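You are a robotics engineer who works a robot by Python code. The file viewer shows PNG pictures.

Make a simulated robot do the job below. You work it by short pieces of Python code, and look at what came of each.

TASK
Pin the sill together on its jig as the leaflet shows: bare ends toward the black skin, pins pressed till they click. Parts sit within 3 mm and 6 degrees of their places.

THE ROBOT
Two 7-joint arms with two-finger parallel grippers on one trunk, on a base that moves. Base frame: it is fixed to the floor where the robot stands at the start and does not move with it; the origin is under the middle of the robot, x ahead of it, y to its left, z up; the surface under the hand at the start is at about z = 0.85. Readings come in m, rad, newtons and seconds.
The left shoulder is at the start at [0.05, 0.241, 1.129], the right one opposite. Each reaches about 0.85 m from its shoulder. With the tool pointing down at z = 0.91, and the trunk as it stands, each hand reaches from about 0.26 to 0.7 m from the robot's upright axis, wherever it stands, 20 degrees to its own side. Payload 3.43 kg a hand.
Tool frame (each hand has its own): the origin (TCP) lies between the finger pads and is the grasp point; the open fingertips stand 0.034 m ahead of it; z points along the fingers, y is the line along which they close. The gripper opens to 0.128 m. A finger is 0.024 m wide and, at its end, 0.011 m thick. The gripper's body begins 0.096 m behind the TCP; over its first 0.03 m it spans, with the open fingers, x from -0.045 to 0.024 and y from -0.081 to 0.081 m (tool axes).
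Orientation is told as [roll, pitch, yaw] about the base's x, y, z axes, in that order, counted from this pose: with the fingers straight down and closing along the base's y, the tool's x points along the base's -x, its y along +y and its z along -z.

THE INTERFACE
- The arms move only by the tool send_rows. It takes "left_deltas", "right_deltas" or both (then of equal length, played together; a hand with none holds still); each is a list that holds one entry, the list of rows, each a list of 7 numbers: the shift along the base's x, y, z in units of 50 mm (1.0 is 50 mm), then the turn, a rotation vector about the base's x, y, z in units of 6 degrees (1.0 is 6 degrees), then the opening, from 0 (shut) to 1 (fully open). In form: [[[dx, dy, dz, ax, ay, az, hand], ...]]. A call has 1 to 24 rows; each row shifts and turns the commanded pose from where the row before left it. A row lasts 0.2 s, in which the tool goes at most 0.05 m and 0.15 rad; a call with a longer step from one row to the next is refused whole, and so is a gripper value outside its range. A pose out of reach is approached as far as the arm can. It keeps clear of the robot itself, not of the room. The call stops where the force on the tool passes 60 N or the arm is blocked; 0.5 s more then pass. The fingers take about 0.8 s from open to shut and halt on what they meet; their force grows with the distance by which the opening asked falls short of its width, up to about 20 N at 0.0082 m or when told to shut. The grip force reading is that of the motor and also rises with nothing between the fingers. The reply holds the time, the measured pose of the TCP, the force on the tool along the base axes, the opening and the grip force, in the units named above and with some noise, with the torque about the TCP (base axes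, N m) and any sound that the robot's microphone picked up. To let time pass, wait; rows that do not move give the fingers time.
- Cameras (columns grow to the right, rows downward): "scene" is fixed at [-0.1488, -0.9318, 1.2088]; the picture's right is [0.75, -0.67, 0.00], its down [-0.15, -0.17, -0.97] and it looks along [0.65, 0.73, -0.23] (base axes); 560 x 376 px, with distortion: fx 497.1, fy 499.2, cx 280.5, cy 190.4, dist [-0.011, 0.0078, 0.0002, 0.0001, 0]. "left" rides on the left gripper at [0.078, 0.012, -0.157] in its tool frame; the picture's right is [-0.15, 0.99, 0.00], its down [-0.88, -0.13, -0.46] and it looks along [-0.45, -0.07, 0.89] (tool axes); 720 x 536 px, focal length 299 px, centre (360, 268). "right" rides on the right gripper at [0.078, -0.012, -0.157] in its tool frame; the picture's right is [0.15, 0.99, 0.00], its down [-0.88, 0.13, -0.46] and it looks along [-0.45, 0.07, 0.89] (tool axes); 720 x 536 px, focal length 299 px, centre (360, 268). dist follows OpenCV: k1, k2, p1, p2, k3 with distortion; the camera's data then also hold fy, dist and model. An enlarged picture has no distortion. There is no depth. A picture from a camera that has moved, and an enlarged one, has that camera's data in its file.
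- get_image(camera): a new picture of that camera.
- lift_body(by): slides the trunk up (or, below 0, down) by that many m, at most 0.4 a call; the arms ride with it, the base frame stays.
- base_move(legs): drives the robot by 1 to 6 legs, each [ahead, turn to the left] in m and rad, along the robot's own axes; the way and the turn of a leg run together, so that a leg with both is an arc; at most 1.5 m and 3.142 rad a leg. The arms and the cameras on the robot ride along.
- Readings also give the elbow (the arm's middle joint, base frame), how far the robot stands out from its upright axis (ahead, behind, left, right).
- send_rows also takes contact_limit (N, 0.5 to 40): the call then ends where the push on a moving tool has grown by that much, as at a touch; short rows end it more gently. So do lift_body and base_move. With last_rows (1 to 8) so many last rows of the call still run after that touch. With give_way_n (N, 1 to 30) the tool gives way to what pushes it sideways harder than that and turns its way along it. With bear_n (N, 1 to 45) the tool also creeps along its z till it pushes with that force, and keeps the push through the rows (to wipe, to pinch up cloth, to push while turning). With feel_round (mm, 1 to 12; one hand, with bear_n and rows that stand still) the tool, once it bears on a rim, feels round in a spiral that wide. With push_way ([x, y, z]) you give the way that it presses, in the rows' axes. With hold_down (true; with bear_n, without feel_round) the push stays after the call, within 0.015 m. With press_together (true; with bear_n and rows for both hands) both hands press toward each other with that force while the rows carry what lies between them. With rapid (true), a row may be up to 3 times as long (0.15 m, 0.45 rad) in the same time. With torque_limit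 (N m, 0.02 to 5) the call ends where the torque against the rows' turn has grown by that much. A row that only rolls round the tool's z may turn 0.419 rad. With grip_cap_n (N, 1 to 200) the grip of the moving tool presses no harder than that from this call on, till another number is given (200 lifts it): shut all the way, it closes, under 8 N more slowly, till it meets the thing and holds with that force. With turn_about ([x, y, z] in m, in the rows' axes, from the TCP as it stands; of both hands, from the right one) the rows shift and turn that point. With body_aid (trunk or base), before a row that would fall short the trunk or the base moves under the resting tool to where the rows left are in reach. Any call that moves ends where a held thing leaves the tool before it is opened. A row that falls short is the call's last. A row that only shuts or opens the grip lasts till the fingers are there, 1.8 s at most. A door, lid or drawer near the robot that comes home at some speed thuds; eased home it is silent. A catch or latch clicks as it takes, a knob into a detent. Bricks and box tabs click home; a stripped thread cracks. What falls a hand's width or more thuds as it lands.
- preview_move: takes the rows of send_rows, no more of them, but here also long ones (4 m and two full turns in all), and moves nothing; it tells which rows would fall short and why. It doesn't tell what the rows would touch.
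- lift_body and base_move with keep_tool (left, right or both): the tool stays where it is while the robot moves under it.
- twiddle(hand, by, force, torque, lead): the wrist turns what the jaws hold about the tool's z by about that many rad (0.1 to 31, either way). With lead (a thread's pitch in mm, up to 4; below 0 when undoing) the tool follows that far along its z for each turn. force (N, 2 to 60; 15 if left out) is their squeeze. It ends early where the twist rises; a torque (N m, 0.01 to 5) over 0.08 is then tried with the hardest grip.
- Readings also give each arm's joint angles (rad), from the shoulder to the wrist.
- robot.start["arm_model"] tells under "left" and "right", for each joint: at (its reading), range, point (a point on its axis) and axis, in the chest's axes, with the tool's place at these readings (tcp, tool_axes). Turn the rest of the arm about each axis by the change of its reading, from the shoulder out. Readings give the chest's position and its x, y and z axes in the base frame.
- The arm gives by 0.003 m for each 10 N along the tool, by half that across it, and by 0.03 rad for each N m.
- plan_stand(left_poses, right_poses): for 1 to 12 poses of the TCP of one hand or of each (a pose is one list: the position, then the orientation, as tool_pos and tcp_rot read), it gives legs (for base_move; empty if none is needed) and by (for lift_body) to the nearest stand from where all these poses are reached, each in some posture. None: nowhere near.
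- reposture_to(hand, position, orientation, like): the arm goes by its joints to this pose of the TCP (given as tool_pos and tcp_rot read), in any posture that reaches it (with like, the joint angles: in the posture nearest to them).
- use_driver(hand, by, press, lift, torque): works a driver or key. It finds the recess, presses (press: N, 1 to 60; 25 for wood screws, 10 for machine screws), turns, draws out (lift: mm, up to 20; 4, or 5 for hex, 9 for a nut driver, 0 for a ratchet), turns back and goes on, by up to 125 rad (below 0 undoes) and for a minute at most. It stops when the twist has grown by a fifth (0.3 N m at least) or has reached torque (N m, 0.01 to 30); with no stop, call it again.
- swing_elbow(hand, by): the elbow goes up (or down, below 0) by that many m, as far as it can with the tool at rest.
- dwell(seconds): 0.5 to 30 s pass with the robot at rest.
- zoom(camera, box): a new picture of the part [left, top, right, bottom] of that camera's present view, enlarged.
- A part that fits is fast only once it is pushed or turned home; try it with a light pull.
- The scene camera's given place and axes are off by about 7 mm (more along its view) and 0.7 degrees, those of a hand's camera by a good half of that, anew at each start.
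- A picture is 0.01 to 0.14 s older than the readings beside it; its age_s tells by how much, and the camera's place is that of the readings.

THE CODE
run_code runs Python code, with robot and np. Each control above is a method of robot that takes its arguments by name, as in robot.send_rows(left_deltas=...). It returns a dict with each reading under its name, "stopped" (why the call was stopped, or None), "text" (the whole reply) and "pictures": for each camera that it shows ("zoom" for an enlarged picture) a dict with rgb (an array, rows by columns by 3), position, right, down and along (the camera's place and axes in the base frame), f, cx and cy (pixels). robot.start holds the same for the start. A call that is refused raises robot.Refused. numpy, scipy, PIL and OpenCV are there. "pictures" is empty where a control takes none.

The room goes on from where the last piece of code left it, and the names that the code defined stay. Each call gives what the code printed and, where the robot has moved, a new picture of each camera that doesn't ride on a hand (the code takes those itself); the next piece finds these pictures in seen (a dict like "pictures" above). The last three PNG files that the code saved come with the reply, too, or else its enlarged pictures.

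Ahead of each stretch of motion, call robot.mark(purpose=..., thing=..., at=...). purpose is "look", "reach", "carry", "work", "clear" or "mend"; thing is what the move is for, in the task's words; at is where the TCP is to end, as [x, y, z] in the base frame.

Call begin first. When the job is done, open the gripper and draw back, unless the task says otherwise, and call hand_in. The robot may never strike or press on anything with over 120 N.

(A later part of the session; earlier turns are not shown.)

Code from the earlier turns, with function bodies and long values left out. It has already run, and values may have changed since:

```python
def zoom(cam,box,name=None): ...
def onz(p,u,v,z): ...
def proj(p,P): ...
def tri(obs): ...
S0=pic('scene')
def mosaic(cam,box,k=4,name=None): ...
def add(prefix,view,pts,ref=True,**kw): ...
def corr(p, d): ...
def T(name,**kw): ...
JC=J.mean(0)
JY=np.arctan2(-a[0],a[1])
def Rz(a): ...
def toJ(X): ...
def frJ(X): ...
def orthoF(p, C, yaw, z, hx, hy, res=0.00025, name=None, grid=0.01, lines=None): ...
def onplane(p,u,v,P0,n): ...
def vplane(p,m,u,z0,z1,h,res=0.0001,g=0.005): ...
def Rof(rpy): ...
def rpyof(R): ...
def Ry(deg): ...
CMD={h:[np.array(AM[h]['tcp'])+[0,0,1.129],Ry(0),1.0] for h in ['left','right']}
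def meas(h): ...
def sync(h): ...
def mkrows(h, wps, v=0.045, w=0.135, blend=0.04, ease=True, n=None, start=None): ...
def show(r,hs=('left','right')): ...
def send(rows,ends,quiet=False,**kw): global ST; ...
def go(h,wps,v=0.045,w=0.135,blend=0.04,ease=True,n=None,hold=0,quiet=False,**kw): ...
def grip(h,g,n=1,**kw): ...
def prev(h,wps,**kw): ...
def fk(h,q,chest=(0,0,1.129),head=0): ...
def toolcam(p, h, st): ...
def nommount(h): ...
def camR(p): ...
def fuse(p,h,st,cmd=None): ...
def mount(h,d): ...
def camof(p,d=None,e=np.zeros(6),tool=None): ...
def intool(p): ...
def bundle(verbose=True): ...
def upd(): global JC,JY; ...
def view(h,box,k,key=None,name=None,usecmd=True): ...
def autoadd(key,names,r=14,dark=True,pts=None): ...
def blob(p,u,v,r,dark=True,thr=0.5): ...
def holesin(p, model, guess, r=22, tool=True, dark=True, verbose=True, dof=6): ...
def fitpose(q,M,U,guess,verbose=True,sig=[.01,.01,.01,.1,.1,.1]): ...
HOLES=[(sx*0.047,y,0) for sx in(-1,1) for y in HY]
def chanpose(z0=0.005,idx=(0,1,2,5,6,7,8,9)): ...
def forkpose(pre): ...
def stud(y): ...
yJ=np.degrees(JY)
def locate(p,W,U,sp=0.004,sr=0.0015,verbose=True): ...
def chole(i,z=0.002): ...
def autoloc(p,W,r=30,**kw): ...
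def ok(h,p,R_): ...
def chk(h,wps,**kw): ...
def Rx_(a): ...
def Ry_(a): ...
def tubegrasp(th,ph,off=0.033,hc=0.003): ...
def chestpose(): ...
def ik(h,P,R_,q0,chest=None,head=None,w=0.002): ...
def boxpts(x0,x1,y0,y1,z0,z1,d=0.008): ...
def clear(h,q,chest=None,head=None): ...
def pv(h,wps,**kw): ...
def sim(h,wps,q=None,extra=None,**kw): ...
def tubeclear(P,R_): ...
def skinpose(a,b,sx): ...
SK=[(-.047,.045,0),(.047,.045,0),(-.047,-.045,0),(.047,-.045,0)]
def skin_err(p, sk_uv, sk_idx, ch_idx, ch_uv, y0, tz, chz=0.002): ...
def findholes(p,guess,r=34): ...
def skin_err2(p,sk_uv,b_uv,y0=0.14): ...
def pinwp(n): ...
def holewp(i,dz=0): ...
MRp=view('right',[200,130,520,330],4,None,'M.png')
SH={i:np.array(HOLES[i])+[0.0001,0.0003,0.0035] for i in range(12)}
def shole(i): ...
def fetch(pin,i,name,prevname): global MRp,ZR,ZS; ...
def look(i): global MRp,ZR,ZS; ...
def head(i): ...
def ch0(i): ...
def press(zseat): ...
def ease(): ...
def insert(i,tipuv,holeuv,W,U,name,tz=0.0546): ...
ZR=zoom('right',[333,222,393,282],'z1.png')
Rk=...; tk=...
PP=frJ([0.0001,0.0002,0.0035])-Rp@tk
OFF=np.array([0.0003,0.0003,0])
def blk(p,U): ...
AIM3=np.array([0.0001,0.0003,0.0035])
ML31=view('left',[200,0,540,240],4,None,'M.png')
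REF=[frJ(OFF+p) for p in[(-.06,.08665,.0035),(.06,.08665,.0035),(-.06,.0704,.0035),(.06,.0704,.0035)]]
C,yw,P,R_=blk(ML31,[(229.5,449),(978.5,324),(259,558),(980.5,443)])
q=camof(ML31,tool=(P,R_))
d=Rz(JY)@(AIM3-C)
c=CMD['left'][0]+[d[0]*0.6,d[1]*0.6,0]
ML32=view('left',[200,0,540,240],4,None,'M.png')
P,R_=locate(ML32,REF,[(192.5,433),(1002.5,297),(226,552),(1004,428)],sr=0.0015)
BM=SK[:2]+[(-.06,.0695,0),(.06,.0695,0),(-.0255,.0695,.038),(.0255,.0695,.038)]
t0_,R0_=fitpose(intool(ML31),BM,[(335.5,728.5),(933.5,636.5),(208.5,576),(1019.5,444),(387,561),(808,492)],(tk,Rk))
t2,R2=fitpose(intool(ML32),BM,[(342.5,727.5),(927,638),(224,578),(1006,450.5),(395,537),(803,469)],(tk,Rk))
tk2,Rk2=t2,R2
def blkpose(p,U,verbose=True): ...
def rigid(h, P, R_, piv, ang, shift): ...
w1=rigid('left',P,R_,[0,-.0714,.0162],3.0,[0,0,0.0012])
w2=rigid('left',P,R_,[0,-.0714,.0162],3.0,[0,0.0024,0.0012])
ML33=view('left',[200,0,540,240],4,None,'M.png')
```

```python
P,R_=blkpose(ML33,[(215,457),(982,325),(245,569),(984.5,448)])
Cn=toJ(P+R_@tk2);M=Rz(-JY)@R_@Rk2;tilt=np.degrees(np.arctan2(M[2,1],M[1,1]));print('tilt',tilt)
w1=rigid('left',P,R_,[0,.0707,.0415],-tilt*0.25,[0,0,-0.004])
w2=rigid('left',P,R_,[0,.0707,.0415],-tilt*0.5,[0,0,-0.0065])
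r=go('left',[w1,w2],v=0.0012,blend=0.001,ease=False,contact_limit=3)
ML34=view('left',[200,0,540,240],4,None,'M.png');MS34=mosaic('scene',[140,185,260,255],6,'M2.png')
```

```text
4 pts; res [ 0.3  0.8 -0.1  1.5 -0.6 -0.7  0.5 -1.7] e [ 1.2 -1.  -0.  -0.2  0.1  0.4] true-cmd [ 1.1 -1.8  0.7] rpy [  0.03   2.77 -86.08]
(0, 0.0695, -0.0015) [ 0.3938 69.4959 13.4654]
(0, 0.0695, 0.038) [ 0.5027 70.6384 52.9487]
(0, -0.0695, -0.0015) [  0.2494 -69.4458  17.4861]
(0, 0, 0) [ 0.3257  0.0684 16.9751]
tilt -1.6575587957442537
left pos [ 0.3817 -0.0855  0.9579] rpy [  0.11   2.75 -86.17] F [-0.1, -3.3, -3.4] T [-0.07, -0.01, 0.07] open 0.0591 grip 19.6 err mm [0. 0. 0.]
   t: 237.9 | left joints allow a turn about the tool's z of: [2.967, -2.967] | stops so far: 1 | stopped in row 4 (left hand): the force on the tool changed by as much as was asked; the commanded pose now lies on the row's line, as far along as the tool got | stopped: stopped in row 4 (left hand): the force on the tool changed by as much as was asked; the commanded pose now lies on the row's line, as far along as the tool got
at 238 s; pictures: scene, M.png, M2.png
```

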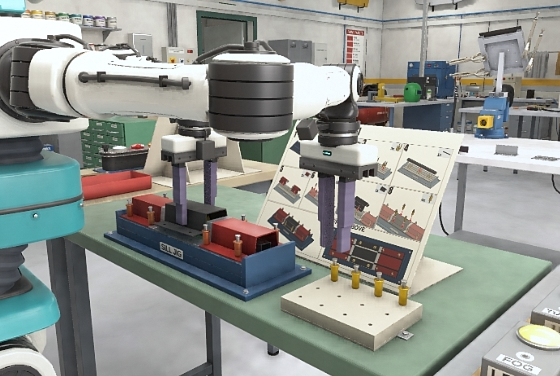

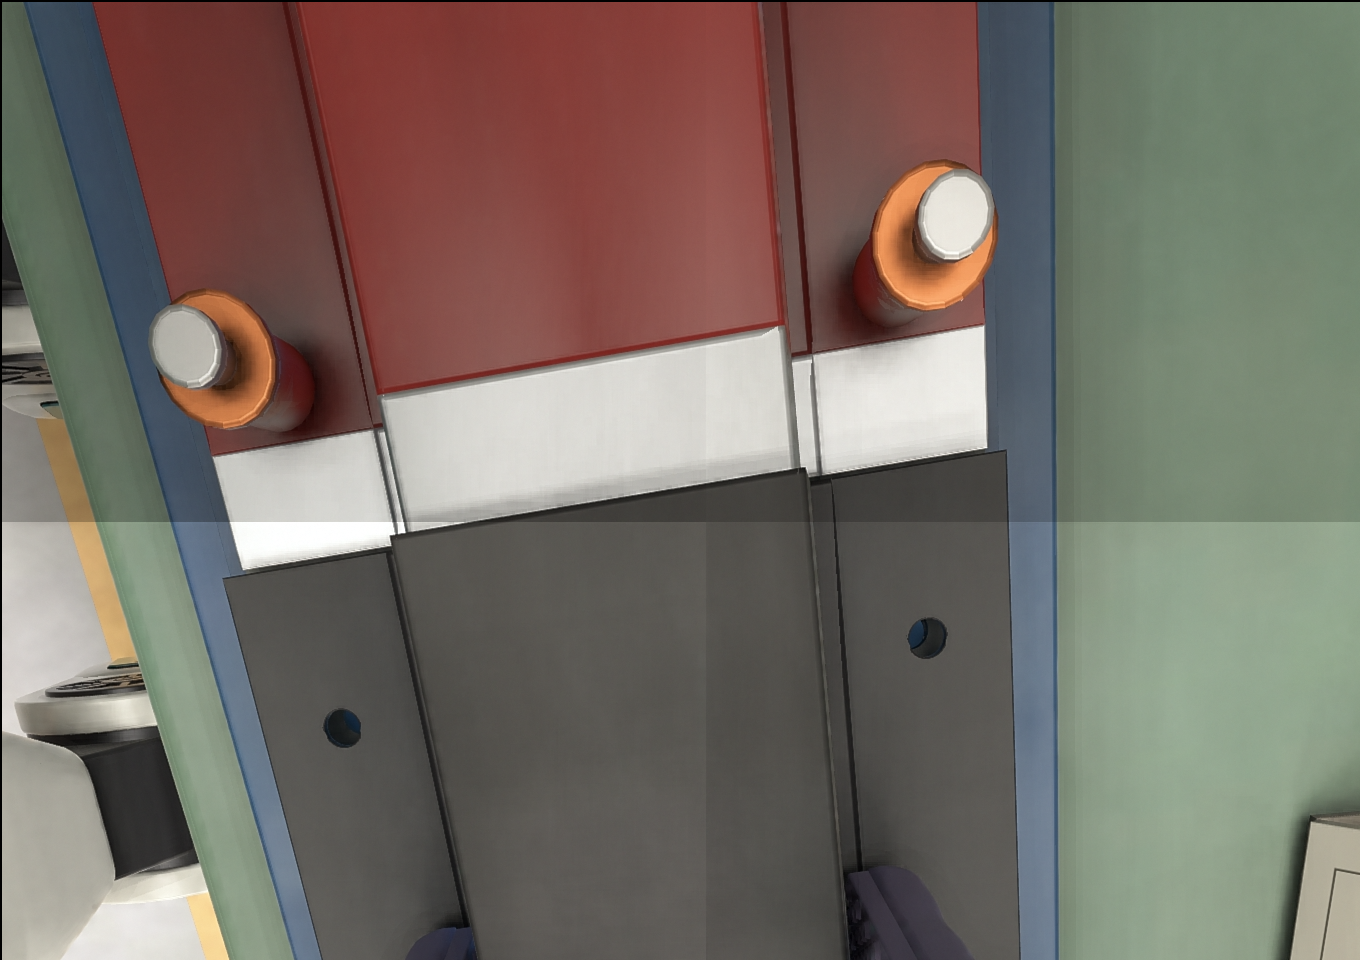

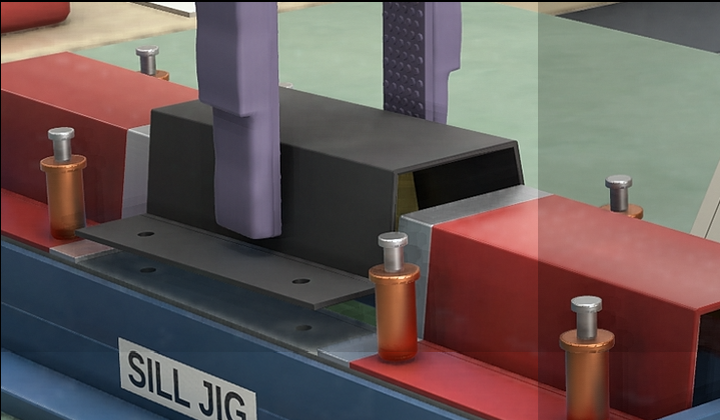

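```python
P,R_=locate(ML34,REF,[(212.5,457),(984,325),(243,570),(987,448)],sr=0.0015)
w1=rigid('left',P,R_,[0,.0707,.0415],0.3,[0,-0.0003,-0.003])
w2=rigid('left',P,R_,[0,.0707,.0415],0.8,[0,-0.0005,-0.007])
r=go('left',[w1,w2],v=0.0015,blend=0.001,ease=False,contact_limit=7)
ML35=view('left',[200,0,540,240],4,None,'M.png');MS35=mosaic('scene',[140,185,260,255],6,'M2.png')
```

```text
4 pts; res [ 0.4  0.8  0.2  1.3 -0.8 -0.9  0.2 -1.3] e [-0.4 -0.1 -0.5 -0.2  0.1 -0.6] true-cmd [-0.2 -0.1 -0.5] rpy [  0.18   2.78 -86.05]
left pos [ 0.381  -0.085   0.9494] rpy [  0.23   3.84 -86.23] F [-0.2, -4.1, -3.6] T [-0.04, 0.0, -0.01] open 0.0591 grip 20.0 err mm [-0.7  1.2 -0.5]
   t: 239.5 | left joints allow a turn about the tool's z of: [2.967, -2.967] | stops so far: 1 | stopped: None
at 239 s; pictures: scene, M.png, M2.png
```

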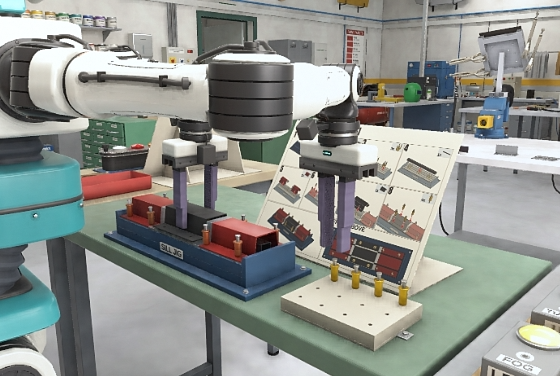

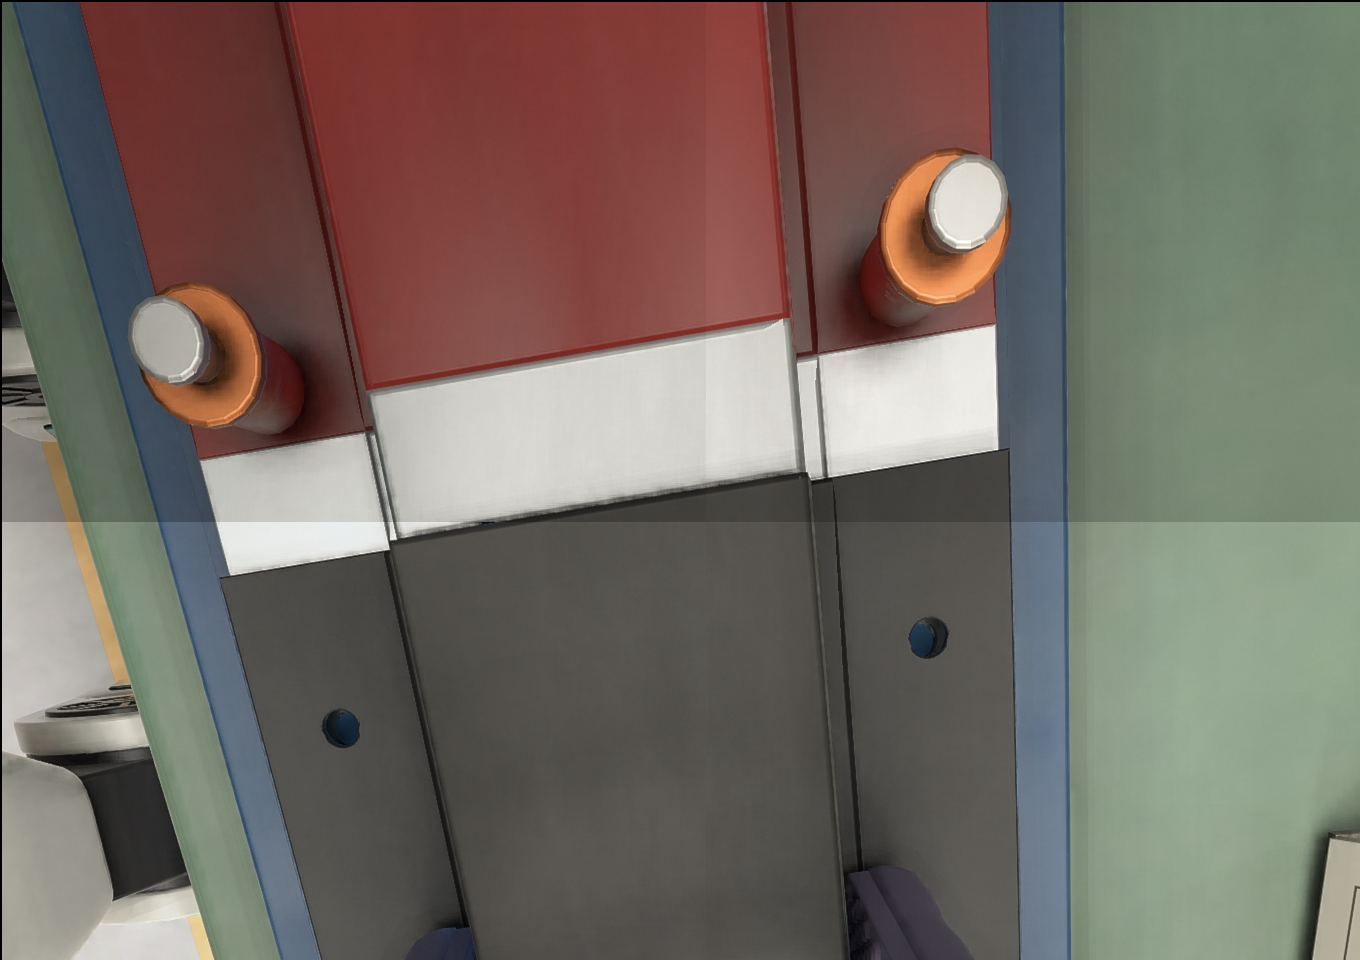

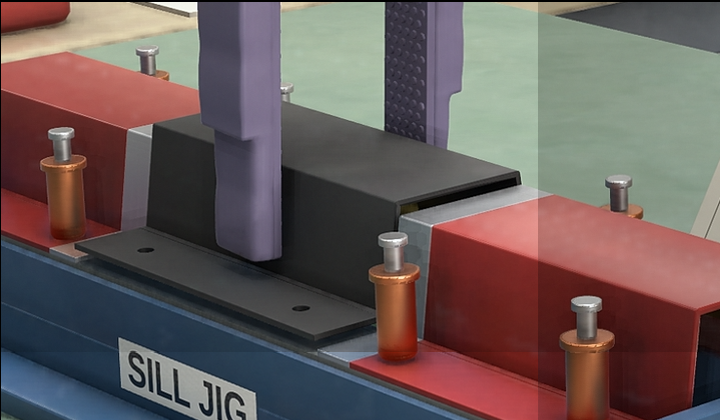

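```python
P,R_=locate(ML35,REF,[(200,460),(995.5,325),(230,575),(998.5,450)],sr=0.0015)
tk2,Rk2=fitpose(intool(ML35),BM,[(341,728),(928.5,637.5),(220,578),(1009,449.5),(393,542),(806,474)],(t2,R2))
for m in[(0,.0695,0),(0,-.0695,0)]:print(toJ(P+R_@(tk2+Rk2@np.array(m)))*1000)
Cn=toJ(P+R_@tk2)
robot.mark(purpose='carry',thing='black skin',at=list(PP))
dx=np.clip((0.0001-Cn[0])*0.7,-0.001,0.001);dz=0.0035-Cn[2]
c=CMD['left'][0]+Rz(JY)@[dx,-0.001,0]
r=go('left',[(c+[0,0,dz*0.4],),(c+[0,0,dz-0.001],)],v=0.002,blend=0.001,ease=False,contact_limit=9,hold=1)
ML36=view('left',[200,0,540,240],4,None,'M.png');MS36=mosaic('scene',[140,185,260,255],6,'M2.png')
```

```text
4 pts; res [-0.   0.5 -0.1  0.3 -0.  -0.   0.1 -0.8] e [ 0.1 -0.2 -0.5 -0.1 -0.1  1.9] true-cmd [-0.2  0.4 -0.6] rpy [  0.26   3.88 -86.02]
6 pts res [ 0.8  0.  -0.3  0.2  0.1 -0.1 -0.5 -0.1 -1.  -0.1  1.   0.1] shift mm [ 0.1  -0.   -0.45] rot deg [0.05 1.04 0.01]
[ 0.3382 70.3252  8.6939]
[  0.2806 -68.6695   7.4829]
left pos [ 0.3819 -0.0844  0.9436] rpy [  0.17   4.01 -86.12] F [-0.6, -0.2, -2.5] T [-0.09, 0.07, 0.01] open 0.0591 grip 19.9 err mm [ 0.2  2.8 -0.7]
   t: 240.4 | left joints allow a turn about the tool's z of: [2.967, -2.967] | stops so far: 1 | stopped: None
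at 240 s; pictures: scene, M.png, M2.png
```

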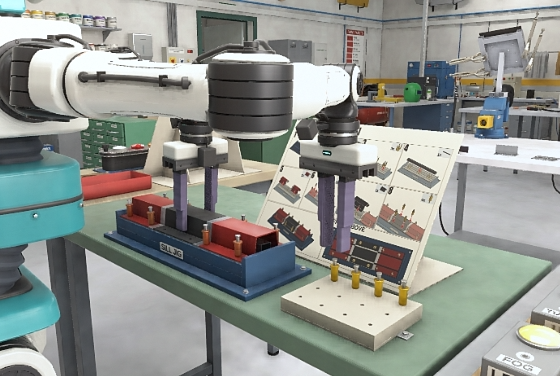

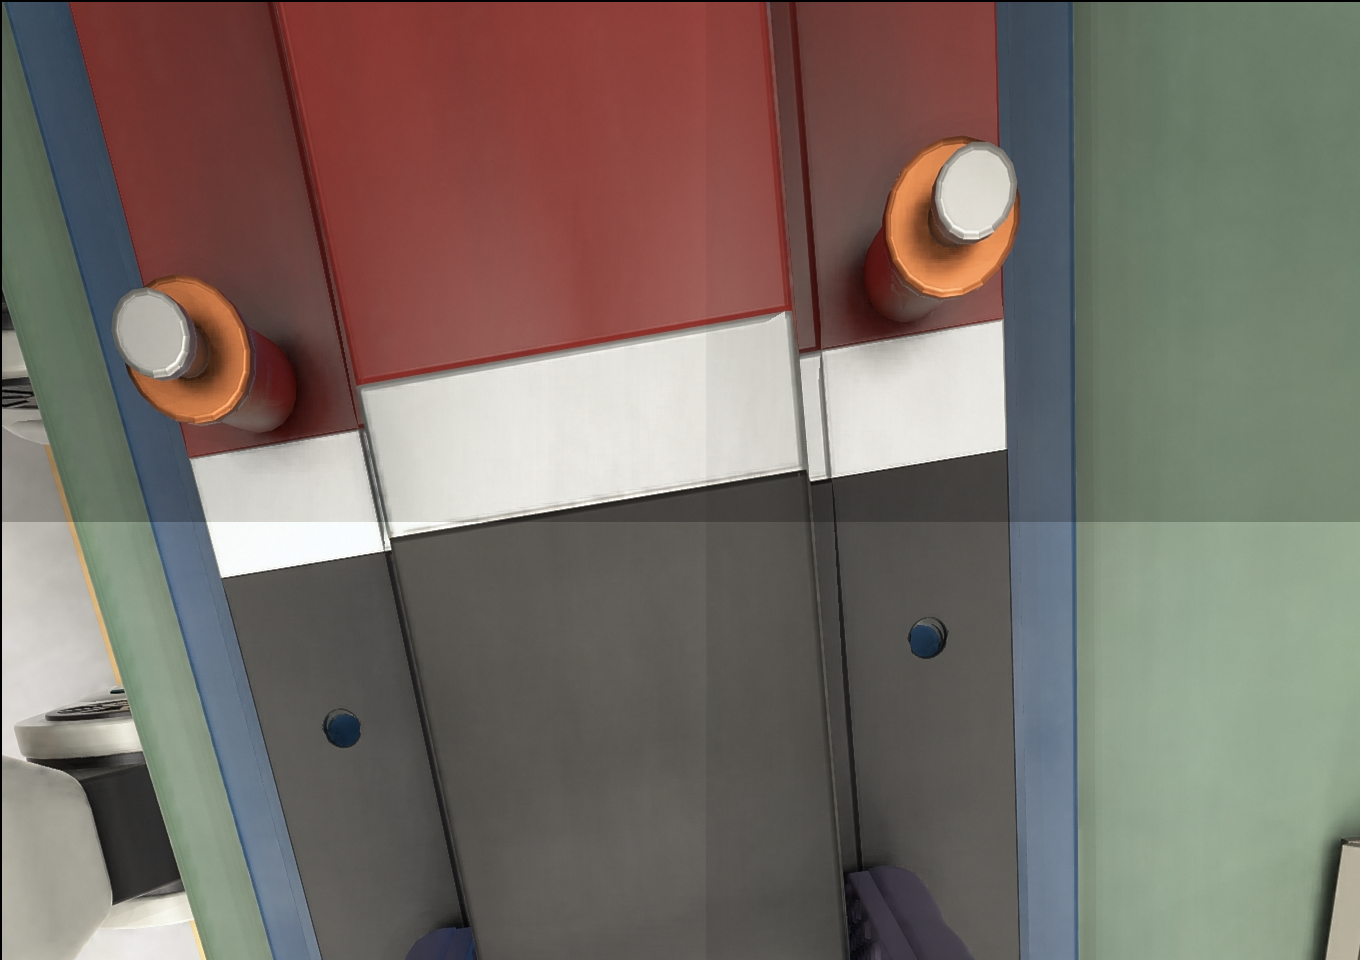

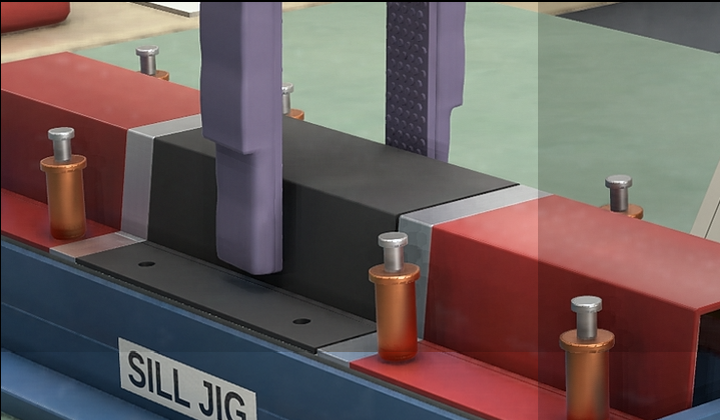

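```python
for i in(2,3,8,9):SH[i]=np.array(HOLES[i])+[0.0002,0.0005,0.0035]
c=CMD['left'][0].copy();g=pinwp('pc3')
rL,eL,_=mkrows('left',[([c[0],c[1],1.01],None,0.6),([0.41,0.29,1.06],Ry(-70))],v=0.045,blend=0.03,start=[c,CMD['left'][1],0.6])
rR,eR,_=mkrows('right',[(g-[0.0005,0,0.001],)],v=0.01)
rR=[[0,0,0,0,0,0,0.2]]*(len(rL)-len(rR))+rR
t=robot.preview_move(left_deltas=[rL],right_deltas=[rR])['text'];print(t);assert 'short' not in t
robot.mark(purpose='clear',thing='black skin',at=[0.41,0.29,1.06])
r=grip('left',0.6);assert r['left_opening']>0.07
r=send({'left':rL,'right':rR},{'left':eL,'right':eR})
assert not r['stopped'] and np.linalg.norm(r['right_ft_force'])<4
def carry(i,name):
    c=CMD['right'][0].copy();h=shole(i)
    wp2=[([c[0],c[1],1.01],),([h[0],h[1],1.01],Ry(yJ)),([h[0],h[1],0.9665],)]
    chk('right',wp2+[([h[0],h[1],0.935],)],blend=0.01)
    robot.mark(purpose='reach',thing=name,at=list(c))
    r=grip('right',0.0,quiet=True);print('grip',r['right_opening'],r['right_ft_force'],r['right_tool_pos']);assert 0.012<r['right_opening']<0.018
    robot.mark(purpose='carry',thing=name,at=[h[0],h[1],0.943])
    rows,end,_=mkrows('right',[(c+[0,0,0.02],)],ease=False,n=2)
    rows2,end,_=mkrows('right',wp2,v=0.043,blend=0.025,start=end)
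    r=send({'right':rows+rows2},{'right':end});look(i)
carry(2,'first yellow pin')
u,v=proj(camof(dict(S0,cam='scene')),shole(2)+[0,0,0.015]);ZS=zoom('scene',[u-22,v-15,u+22,v+15],'z2.png');ZS['cam']='scene'
```

```text
every row is in reach
left pos [ 0.3816 -0.0861  0.9421] rpy [  0.17   4.13 -86.12] F [-0.5, -0.8, -0.5] T [0.03, -0.01, -0.03] open 0.0765 grip 0.2 err mm [-0.1  1.1 -2.2]
   t: 241.0 | left_mean force: [-0.15, -0.04, -0.16] | right_mean force: [0.34, -0.05, -0.24] | left joints allow a turn about the tool's z of: [2.967, -2.967] | stops so far: 1 | stopped: None
left pos [0.4103 0.2915 1.0601] rpy [ -0.17   0.57 -70.24] F [0.2, 0.4, -0.2] T [0.01, 0.02, 0.0] open 0.0765 grip 0.0 err mm [0.3 1.5 0.1]
right pos [ 0.4476 -0.4084  0.9118] rpy [ 0.   -0.11 -0.23] F [0.1, 0.0, 0.4] T [0.01, 0.01, 0.01] open 0.0257 grip 0.1 err mm [0.8 0.9 0.8]
   t: 244.0 | left joints allow a turn about the tool's z of: [2.618, -3.316] | right joints allow a turn about the tool's z of: [5.585, -0.349] | stops so far: 1 | stopped: None
grip 0.0147 [0.3, 0.8, 1.0] [0.4476, -0.4085, 0.912]
right pos [ 0.3385 -0.1311  0.9688] rpy [0.11 0.29 3.61] F [0.1, 0.2, 0.4] T [0.0, 0.04, -0.01] open 0.0147 grip 19.8 err mm [0.8 0.4 2.3]
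   t: 247.9 | right joints allow a turn about the tool's z of: [4.712, -1.222] | stops so far: 1 | stopped: None
hole expected at [362.1845  90.9921]
at 248 s; pictures: scene, M.png, z1.png, z2.png
```

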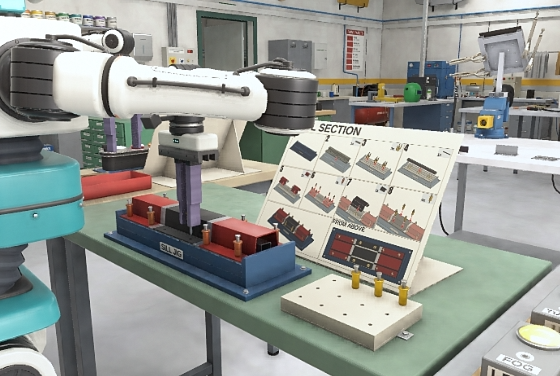

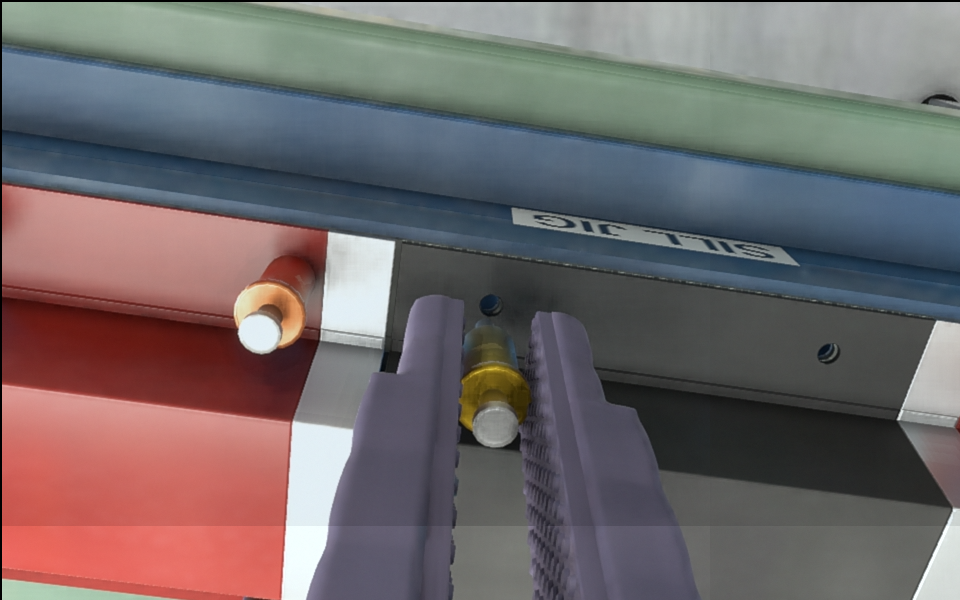

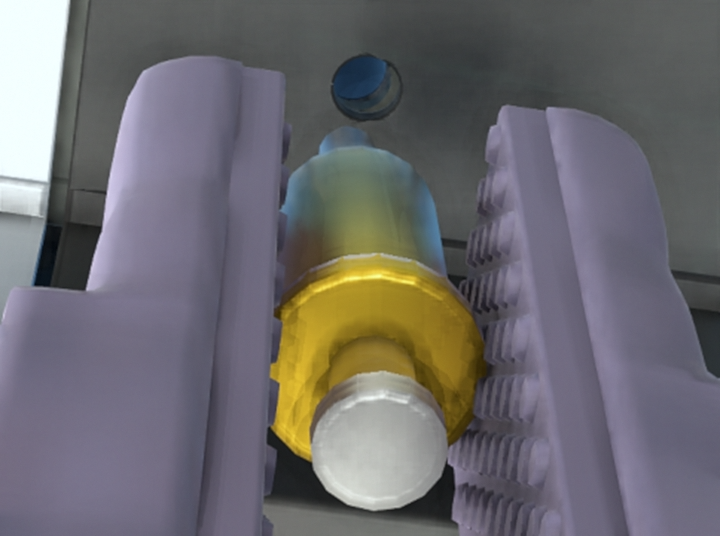

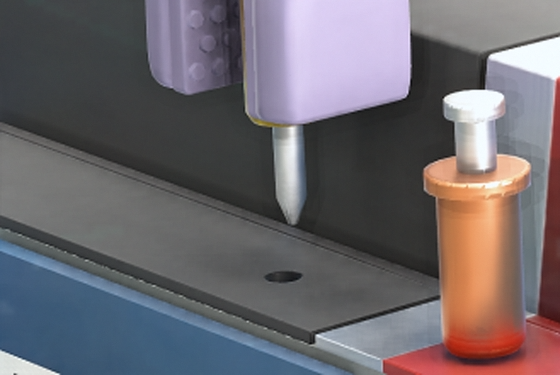

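```python
for i in(2,3,8,9):SH[i]=np.array(HOLES[i])+[0.0004,0.0008,0.0035]
P,R_=locate(MRp,[shole(2),shole(3)],[(491,305),(828,353)],sr=0.002)
Rq=camof(ZR,tool=(P,R_));Sq=camof(ZS)
tip,e=tri([(Rq,343,133),(Sq,293,223)]);hh,e2=tri([(Rq,367,87.5),(Sq,284,276)]);print((hh-tip)*1000,e,e2,toJ(hh)*1000,R_.T@(tip-P)*1000)
tz=(R_.T@(tip-P))[2];assert 0.053<tz<0.057
okk=insert(2,(343,133),(364,85),[shole(2),shole(3)],[(491,305),(828,353)],'first yellow pin',tz=tz)
if okk:
    ZG=0.873+0.005+0.034-0.001
    for i in(2,3,8,9):SH[i]=np.array(HOLES[i])+[0.0002,0.0004,0.0035]
    ease();fetch('pc2',9,'second yellow pin','first yellow pin')
```

```text
2 pts; res [-0.   0.2  0.  -0.2] e [ 0.6  0.1  0.1 -0.2 -0.   0.5] true-cmd [1.1 0.4 1.4] rpy [0.1  0.32 3.53]
[-1.0955  1.8044 -8.8915] [array([ 1. , -1.4]), array([ 0.9, -0.3])] [array([-0.2,  0.3]), array([-0.2,  0.1])] [-46.6887 -44.1424   3.9654] [-0.3168 -1.972  54.7305]
2 pts; res [-0.   0.2  0.  -0.2] e [ 0.6  0.1  0.1 -0.2 -0.   0.5] true-cmd [1.1 0.4 1.4] rpy [0.1  0.32 3.53]
tip in tool [-0.4508 -2.0378 54.7305] hole in jig [-46.7432 -44.3871   3.5   ] to go [-1.2712  1.614  -9.356 ]
right pos [ 0.3354 -0.1299  0.9511] rpy [0.   0.06 3.61] F [-0.4, -0.9, 2.1] T [-0.01, -0.01, 0.03] open 0.0147 grip 19.5 err mm [-1.3  0.3  3. ]
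   t: 249.6 | right joints allow a turn about the tool's z of: [4.712, -1.222] | stops so far: 1 | stopped: None
depth mm 7.4
right pos [ 0.3374 -0.1292  0.9413] rpy [ 0.17 -0.23  3.44] F [-0.2, -3.8, 14.8] T [-0.08, 0.01, -0.02] open 0.0147 grip 19.9 err mm [0.7 1.  6.3]
   t: 250.8 | right joints allow a turn about the tool's z of: [4.712, -1.222] | heard: snap | stops so far: 1 | stopped: None
SNAP seat err mm -2.2
right pos [ 0.4511 -0.4533  0.9115] rpy [ 0.11 -0.06 -6.42] F [-0.2, -0.1, 0.5] T [0.0, 0.0, -0.01] open 0.0255 grip 0.0 err mm [ 0.9 -0.2  0.5]
   t: 255.5 | right joints allow a turn about the tool's z of: [5.585, -0.175] | stops so far: 1 | stopped: None
grip 0.0148 [0.4, -0.9, 0.1]
right pos [ 0.4251 -0.034   0.9689] rpy [ 0.11 -0.29  3.55] F [0.3, 0.6, 0.1] T [-0.04, 0.01, 0.0] open 0.0148 grip 19.7 err mm [-0.3  1.4  0.9]
   t: 259.9 | right joints allow a turn about the tool's z of: [4.712, -1.222] | stops so far: 1 | stopped: None
[1.477, 0.368, -1.485, 1.812, -1.646, 1.639, -1.761] [0.3674, -0.3289, 1.1883]
hole expected at [351.7562  87.1614]
at 260 s; pictures: scene, M.png, z1.png
```

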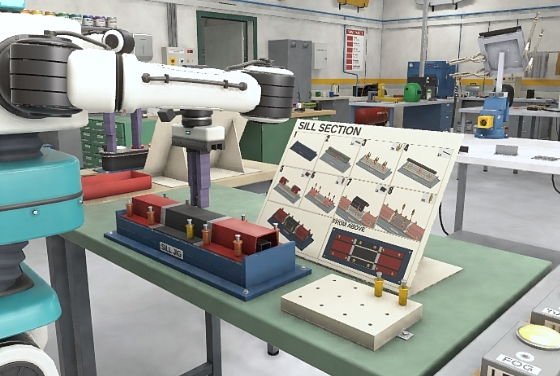

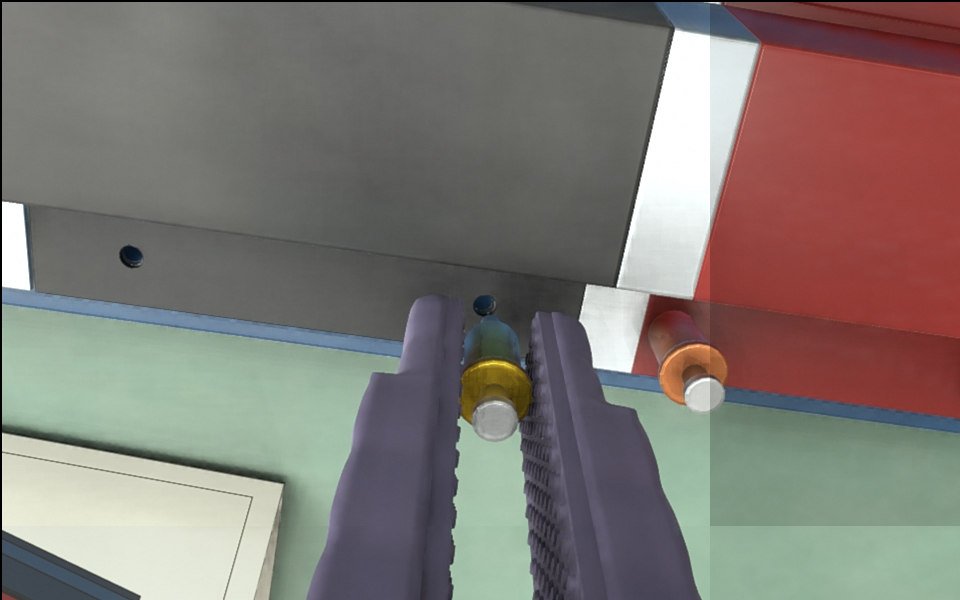

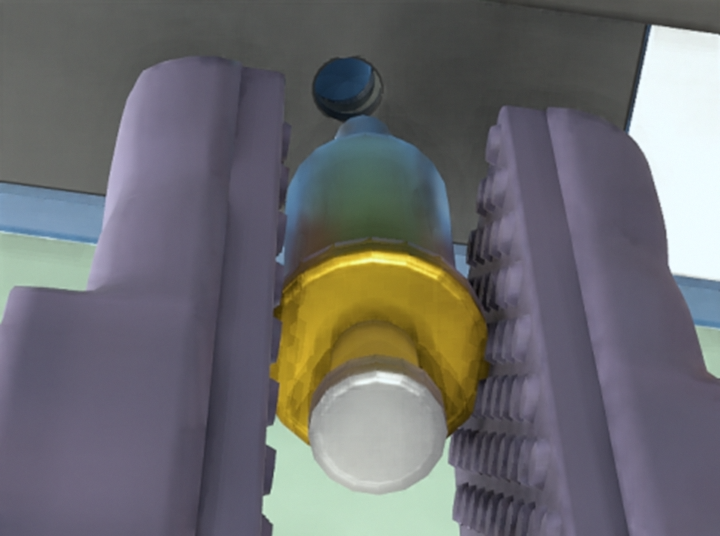

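```python
okk=insert(9,(361,122),(346,86),[shole(9),shole(8)],[(485,305),(131.5,256)],'second yellow pin',tz=0.0543)
if okk:
    ease();fetch('pc1',3,'third yellow pin','second yellow pin')
    u,v=proj(camof(dict(S0,cam='scene')),shole(3)+[0,0,0.015]);ZS=zoom('scene',[u-22,v-15,u+22,v+15],'z2.png');ZS['cam']='scene'
```

```text
2 pts; res [-0.   0.1  0.  -0.1] e [-0.1  0.3  0.3  0.1  0.  -0.4] true-cmd [-0.4  1.5  0.9] rpy [ 0.13 -0.2   3.43]
tip in tool [ 0.9013 -0.7376 54.3   ] hole in jig [47.1648 45.2142  3.5   ] to go [  1.0168  -1.0073 -10.7861]
right pos [ 0.4264 -0.0354  0.95  ] rpy [ 0.11 -0.29  3.55] F [-0.3, -0.8, 3.4] T [-0.05, 0.03, 0.0] open 0.0148 grip 20.0 err mm [0.2 0.8 1.8]
   t: 261.4 | right joints allow a turn about the tool's z of: [4.887, -1.222] | stops so far: 1 | stopped: None
depth mm 8.1
right pos [ 0.4266 -0.0342  0.942 ] rpy [ 0.34 -0.52  3.55] F [0.5, 0.9, 13.6] T [-0.02, 0.03, -0.05] open 0.0149 grip 20.1 err mm [0.4 2.  7.4]
   t: 262.7 | right joints allow a turn about the tool's z of: [4.887, -1.222] | stops so far: 1 | stopped: None
right pos [ 0.4272 -0.0353  0.9397] rpy [ 0.23 -0.4   3.55] F [-0.4, -0.5, 12.3] T [-0.01, 0.01, -0.03] open 0.0148 grip 19.6 err mm [1.  0.9 8.1]
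   t: 263.5 | right joints allow a turn about the tool's z of: [4.887, -1.222] | heard: snap | stops so far: 1 | stopped: None
SNAP seat err mm -3.4
right pos [ 0.4547 -0.4947  0.9135] rpy [  0.06  -0.17 -13.06] F [0.1, -1.0, 0.1] T [0.04, 0.0, -0.03] open 0.0258 grip 0.1 err mm [1.3 2.1 2.5]
   t: 269.1 | right joints allow a turn about the tool's z of: [5.585, -0.175] | stops so far: 1 | stopped: None
grip 0.0146 [0.6, -0.9, -0.2]
right pos [ 0.3316 -0.0418  0.9684] rpy [-0.17 -0.29  3.32] F [-0.1, -0.6, 0.5] T [-0.01, 0.04, -0.03] open 0.0146 grip 19.9 err mm [-0.  -0.   0.4]
   t: 273.9 | right joints allow a turn about the tool's z of: [4.538, -1.396] | stops so far: 1 | stopped: None
[1.452, 0.4, -1.471, 2.15, -1.637, 1.677, -1.457] [0.3596, -0.3387, 1.1737]
hole expected at [366.5839  87.0829]
at 274 s; pictures: scene, M.png, z1.png, z2.png
```

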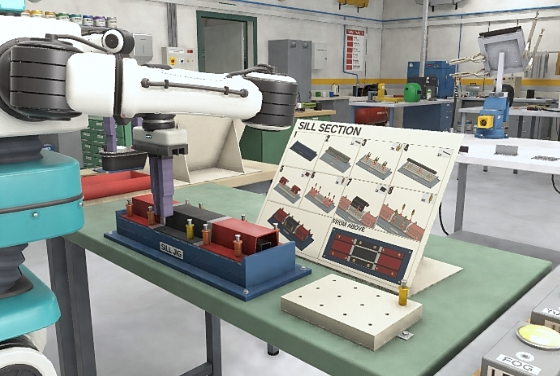

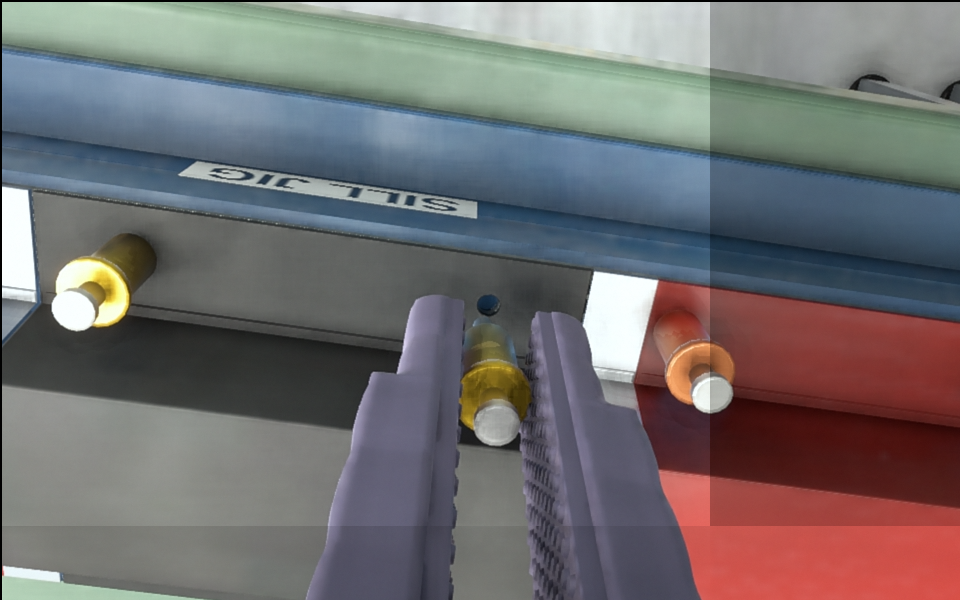

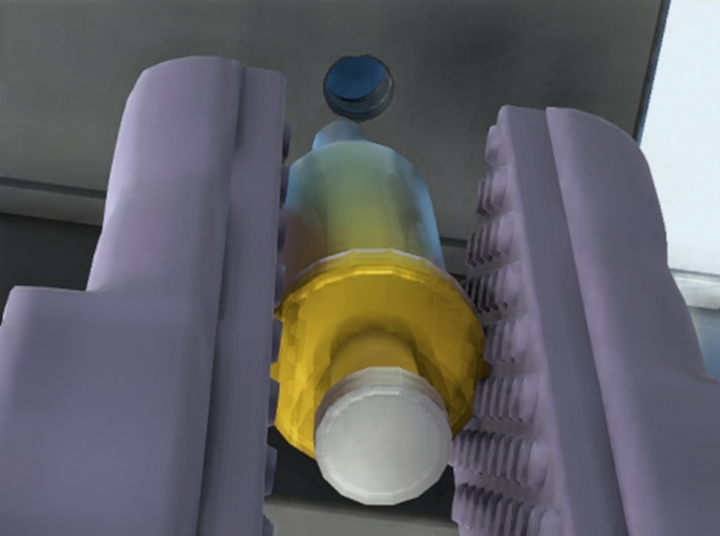

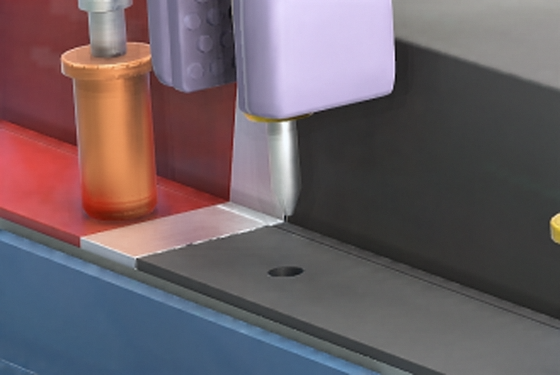

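```python
P,R_=locate(MRp,[shole(3),head(2),head(4)],[(488.5,305),(72,310),(712,393)],sr=0.002,sp=0.0008)
Rq=camof(ZR,tool=(P,R_));Sq=camof(ZS)
tip,e=tri([(Rq,337,128),(Sq,288,221)]);hh,e2=tri([(Rq,359,87.5),(Sq,285,271.5)]);d=hh-tip+[-0.0002,-0.0002,0];tt=R_.T@(tip-P);print(d*1000,e,e2,toJ(hh)*1000,tt*1000)
assert np.hypot(*d[:2])<0.003 and -0.012<d[2]<-0.006
Q=Rz(JY)@Rx_(3.0)@Rz(-JY);c=CMD['right'][0]+(Q@(P-tip)+tip-P)+[d[0]*0.8,d[1]*0.8,0];Rn=Q@CMD['right'][1]
robot.mark(purpose='work',thing='third yellow pin',at=[c[0],c[1],c[2]+d[2]-0.015])
r=go('right',[(c+[0,0,d[2]+0.004],Rn),(c+[0,0,d[2]-0.009],)],v=0.0035,w=0.026,blend=0.002,ease=False,contact_limit=8)
depth=shole(3)[2]-(r['right_tool_pos'][2]-tt[2]);print('depth',depth);okk=False
if depth>0.004 and r['right_ft_force'][2]<8: okk=press(shole(3)[2]+tt[2]-0.0155)
else: zoom('right',[333,222,393,282],'z1.png')
if okk:
    ease();fetch('pc0',8,'fourth yellow pin','third yellow pin')
```

```text
3 pts; res [ 0.7 -0.8 -0.2 -0.2 -0.4  0.9] e [ 0.   0.4  0.6  1.3  1.1 -2.3] true-cmd [0.1 0.6 0.9] rpy [-0.02 -0.19  3.15]
[-0.5871  1.5059 -9.1062] [array([ 2.4, -3.6]), array([ 2.1, -0.8])] [array([ 0.6, -1. ]), array([ 0.6, -0.2])] [-46.7453  45.3232   4.0528] [-0.0345 -2.4094 55.5058]
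right pos [ 0.3308 -0.0437  0.9535] rpy [ 3.04 -0.29  3.9 ] F [-1.6, 0.1, 4.5] T [0.05, 0.04, -0.01] open 0.0146 grip 19.7 err mm [-0.5 -0.2  3.6]
   t: 275.5 | right joints allow a turn about the tool's z of: [4.538, -1.396] | stops so far: 1 | stopped: None
depth 0.005772478053505559
right pos [ 0.3322 -0.0424  0.941 ] rpy [ 2.86 -0.52  3.9 ] F [-0.4, -2.3, 10.9] T [-0.1, -0.04, -0.01] open 0.0146 grip 19.9 err mm [0.9 1.1 5.7]
   t: 276.8 | right joints allow a turn about the tool's z of: [4.538, -1.396] | heard: snap | stops so far: 1 | stopped: None
SNAP seat err mm -2.8
right pos [ 0.4552 -0.5391  0.9115] rpy [  0.23   0.11 -20.17] F [1.2, -0.8, 0.4] T [0.03, -0.01, 0.0] open 0.0259 grip 0.1 err mm [-1.1  1.6  0.5]
   t: 282.1 | right joints allow a turn about the tool's z of: [5.76, -0.175] | stops so far: 1 | stopped: None
grip 0.0145 [-1.4, 1.0, -0.3]
right pos [ 0.4317 -0.125   0.9675] rpy [ 0.06 -0.11  3.61] F [0.5, 0.4, 0.3] T [0.01, -0.01, 0.0] open 0.0145 grip 20.2 err mm [ 0.2  0.2 -0.5]
   t: 286.5 | right joints allow a turn about the tool's z of: [4.887, -1.047] | stops so far: 1 | stopped: None
[1.429, 0.644, -1.419, 1.944, -1.656, 1.672, -1.916] [0.3296, -0.406, 1.1747]
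hole expected at [365.9498  90.4052]
at 287 s; pictures: scene, M.png, z1.png
```

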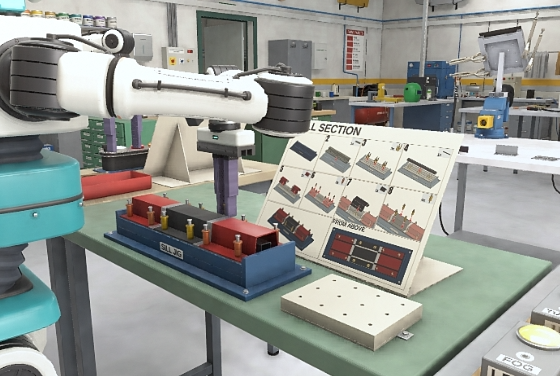

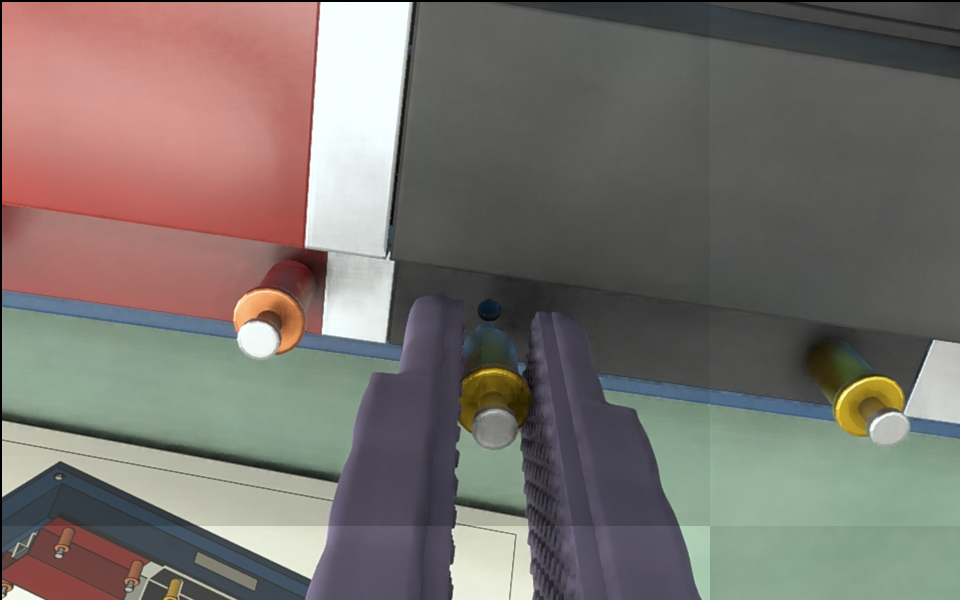

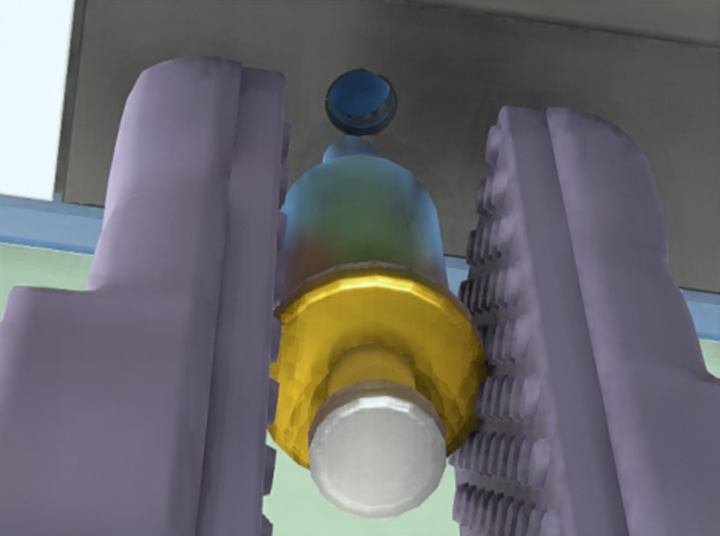

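```python
okk=insert(8,(347,143),(360.5,100),[shole(8)],[(489.5,310.3)],'fourth yellow pin',tz=0.0542)
```

```text
1 pts; res [ 0. -0.] e [-1.   0.2 -0.3  0.   0.  -0. ] true-cmd [-0.8  0.3 -0.8] rpy [ 0.01 -0.07  3.55]
tip in tool [-1.076  -1.6032 54.2   ] hole in jig [ 47.0294 -44.7139   3.5   ] to go [-0.6317  1.0784 -9.2512]
right pos [ 0.4305 -0.123   0.952 ] rpy [-0.17 -0.29  3.78] F [-0.4, -0.1, 5.5] T [-0.05, 0.02, -0.01] open 0.0145 grip 20.0 err mm [-0.5  1.4  2.3]
   t: 287.9 | right joints allow a turn about the tool's z of: [4.887, -1.047] | stops so far: 1 | stopped: None
depth mm 6.0
right pos [ 0.4313 -0.1229  0.942 ] rpy [-0.23 -0.63  3.55] F [0.5, -2.9, 11.5] T [-0.12, 0.05, -0.01] open 0.0145 grip 19.4 err mm [0.3 1.5 7.5]
   t: 289.5 | right joints allow a turn about the tool's z of: [5.061, -1.047] | heard: snap | stops so far: 1 | stopped: None
SNAP seat err mm -1.0
at 290 s; pictures: scene, z1.png
```

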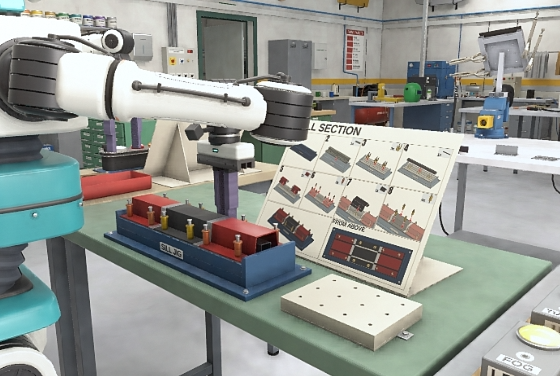

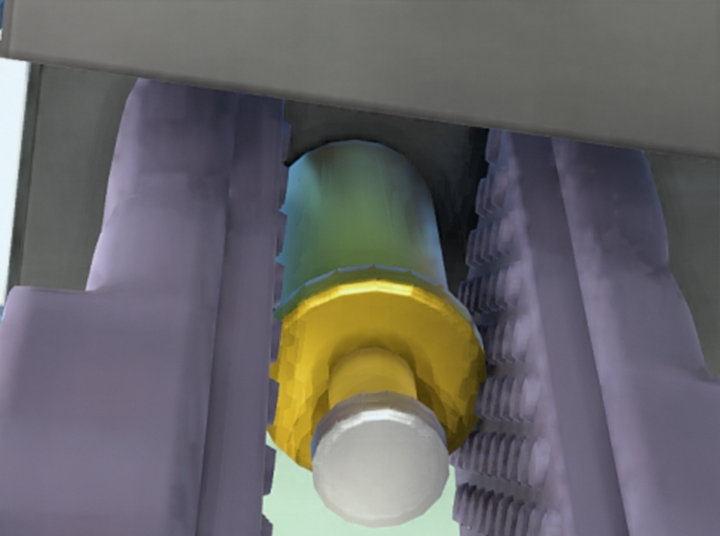

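```python
ease();c=CMD['right'][0].copy()
robot.mark(purpose='clear',thing='fourth yellow pin',at=[0.42,-0.18,1.12])
wp=[([c[0],c[1],1.0],None,0.2),([0.42,-0.18,1.12],Ry(0),1.0)]
CMD['right'][2]=0.2;chk('right',wp)
r=grip('right',0.2,quiet=True);assert r['right_opening']>0.022
r=go('right',wp,v=0.035,blend=0.02)
MRF=view('right',[200,60,700,330],3,None,'M.png')
MSF=mosaic('scene',[95,185,320,305],6,'M2.png')
```

```text
right pos [ 0.4214 -0.1775  1.1203] rpy [ 0.11 -0.17 -0.23] F [-0.3, 0.2, 0.0] T [0.01, -0.01, -0.01] open 0.128 grip 0.1 err mm [1.4 2.5 0.3]
   t: 293.3 | right joints allow a turn about the tool's z of: [5.411, -1.047] | stops so far: 1 | stopped: None
at 293 s; pictures: scene, M.png, M2.png
```

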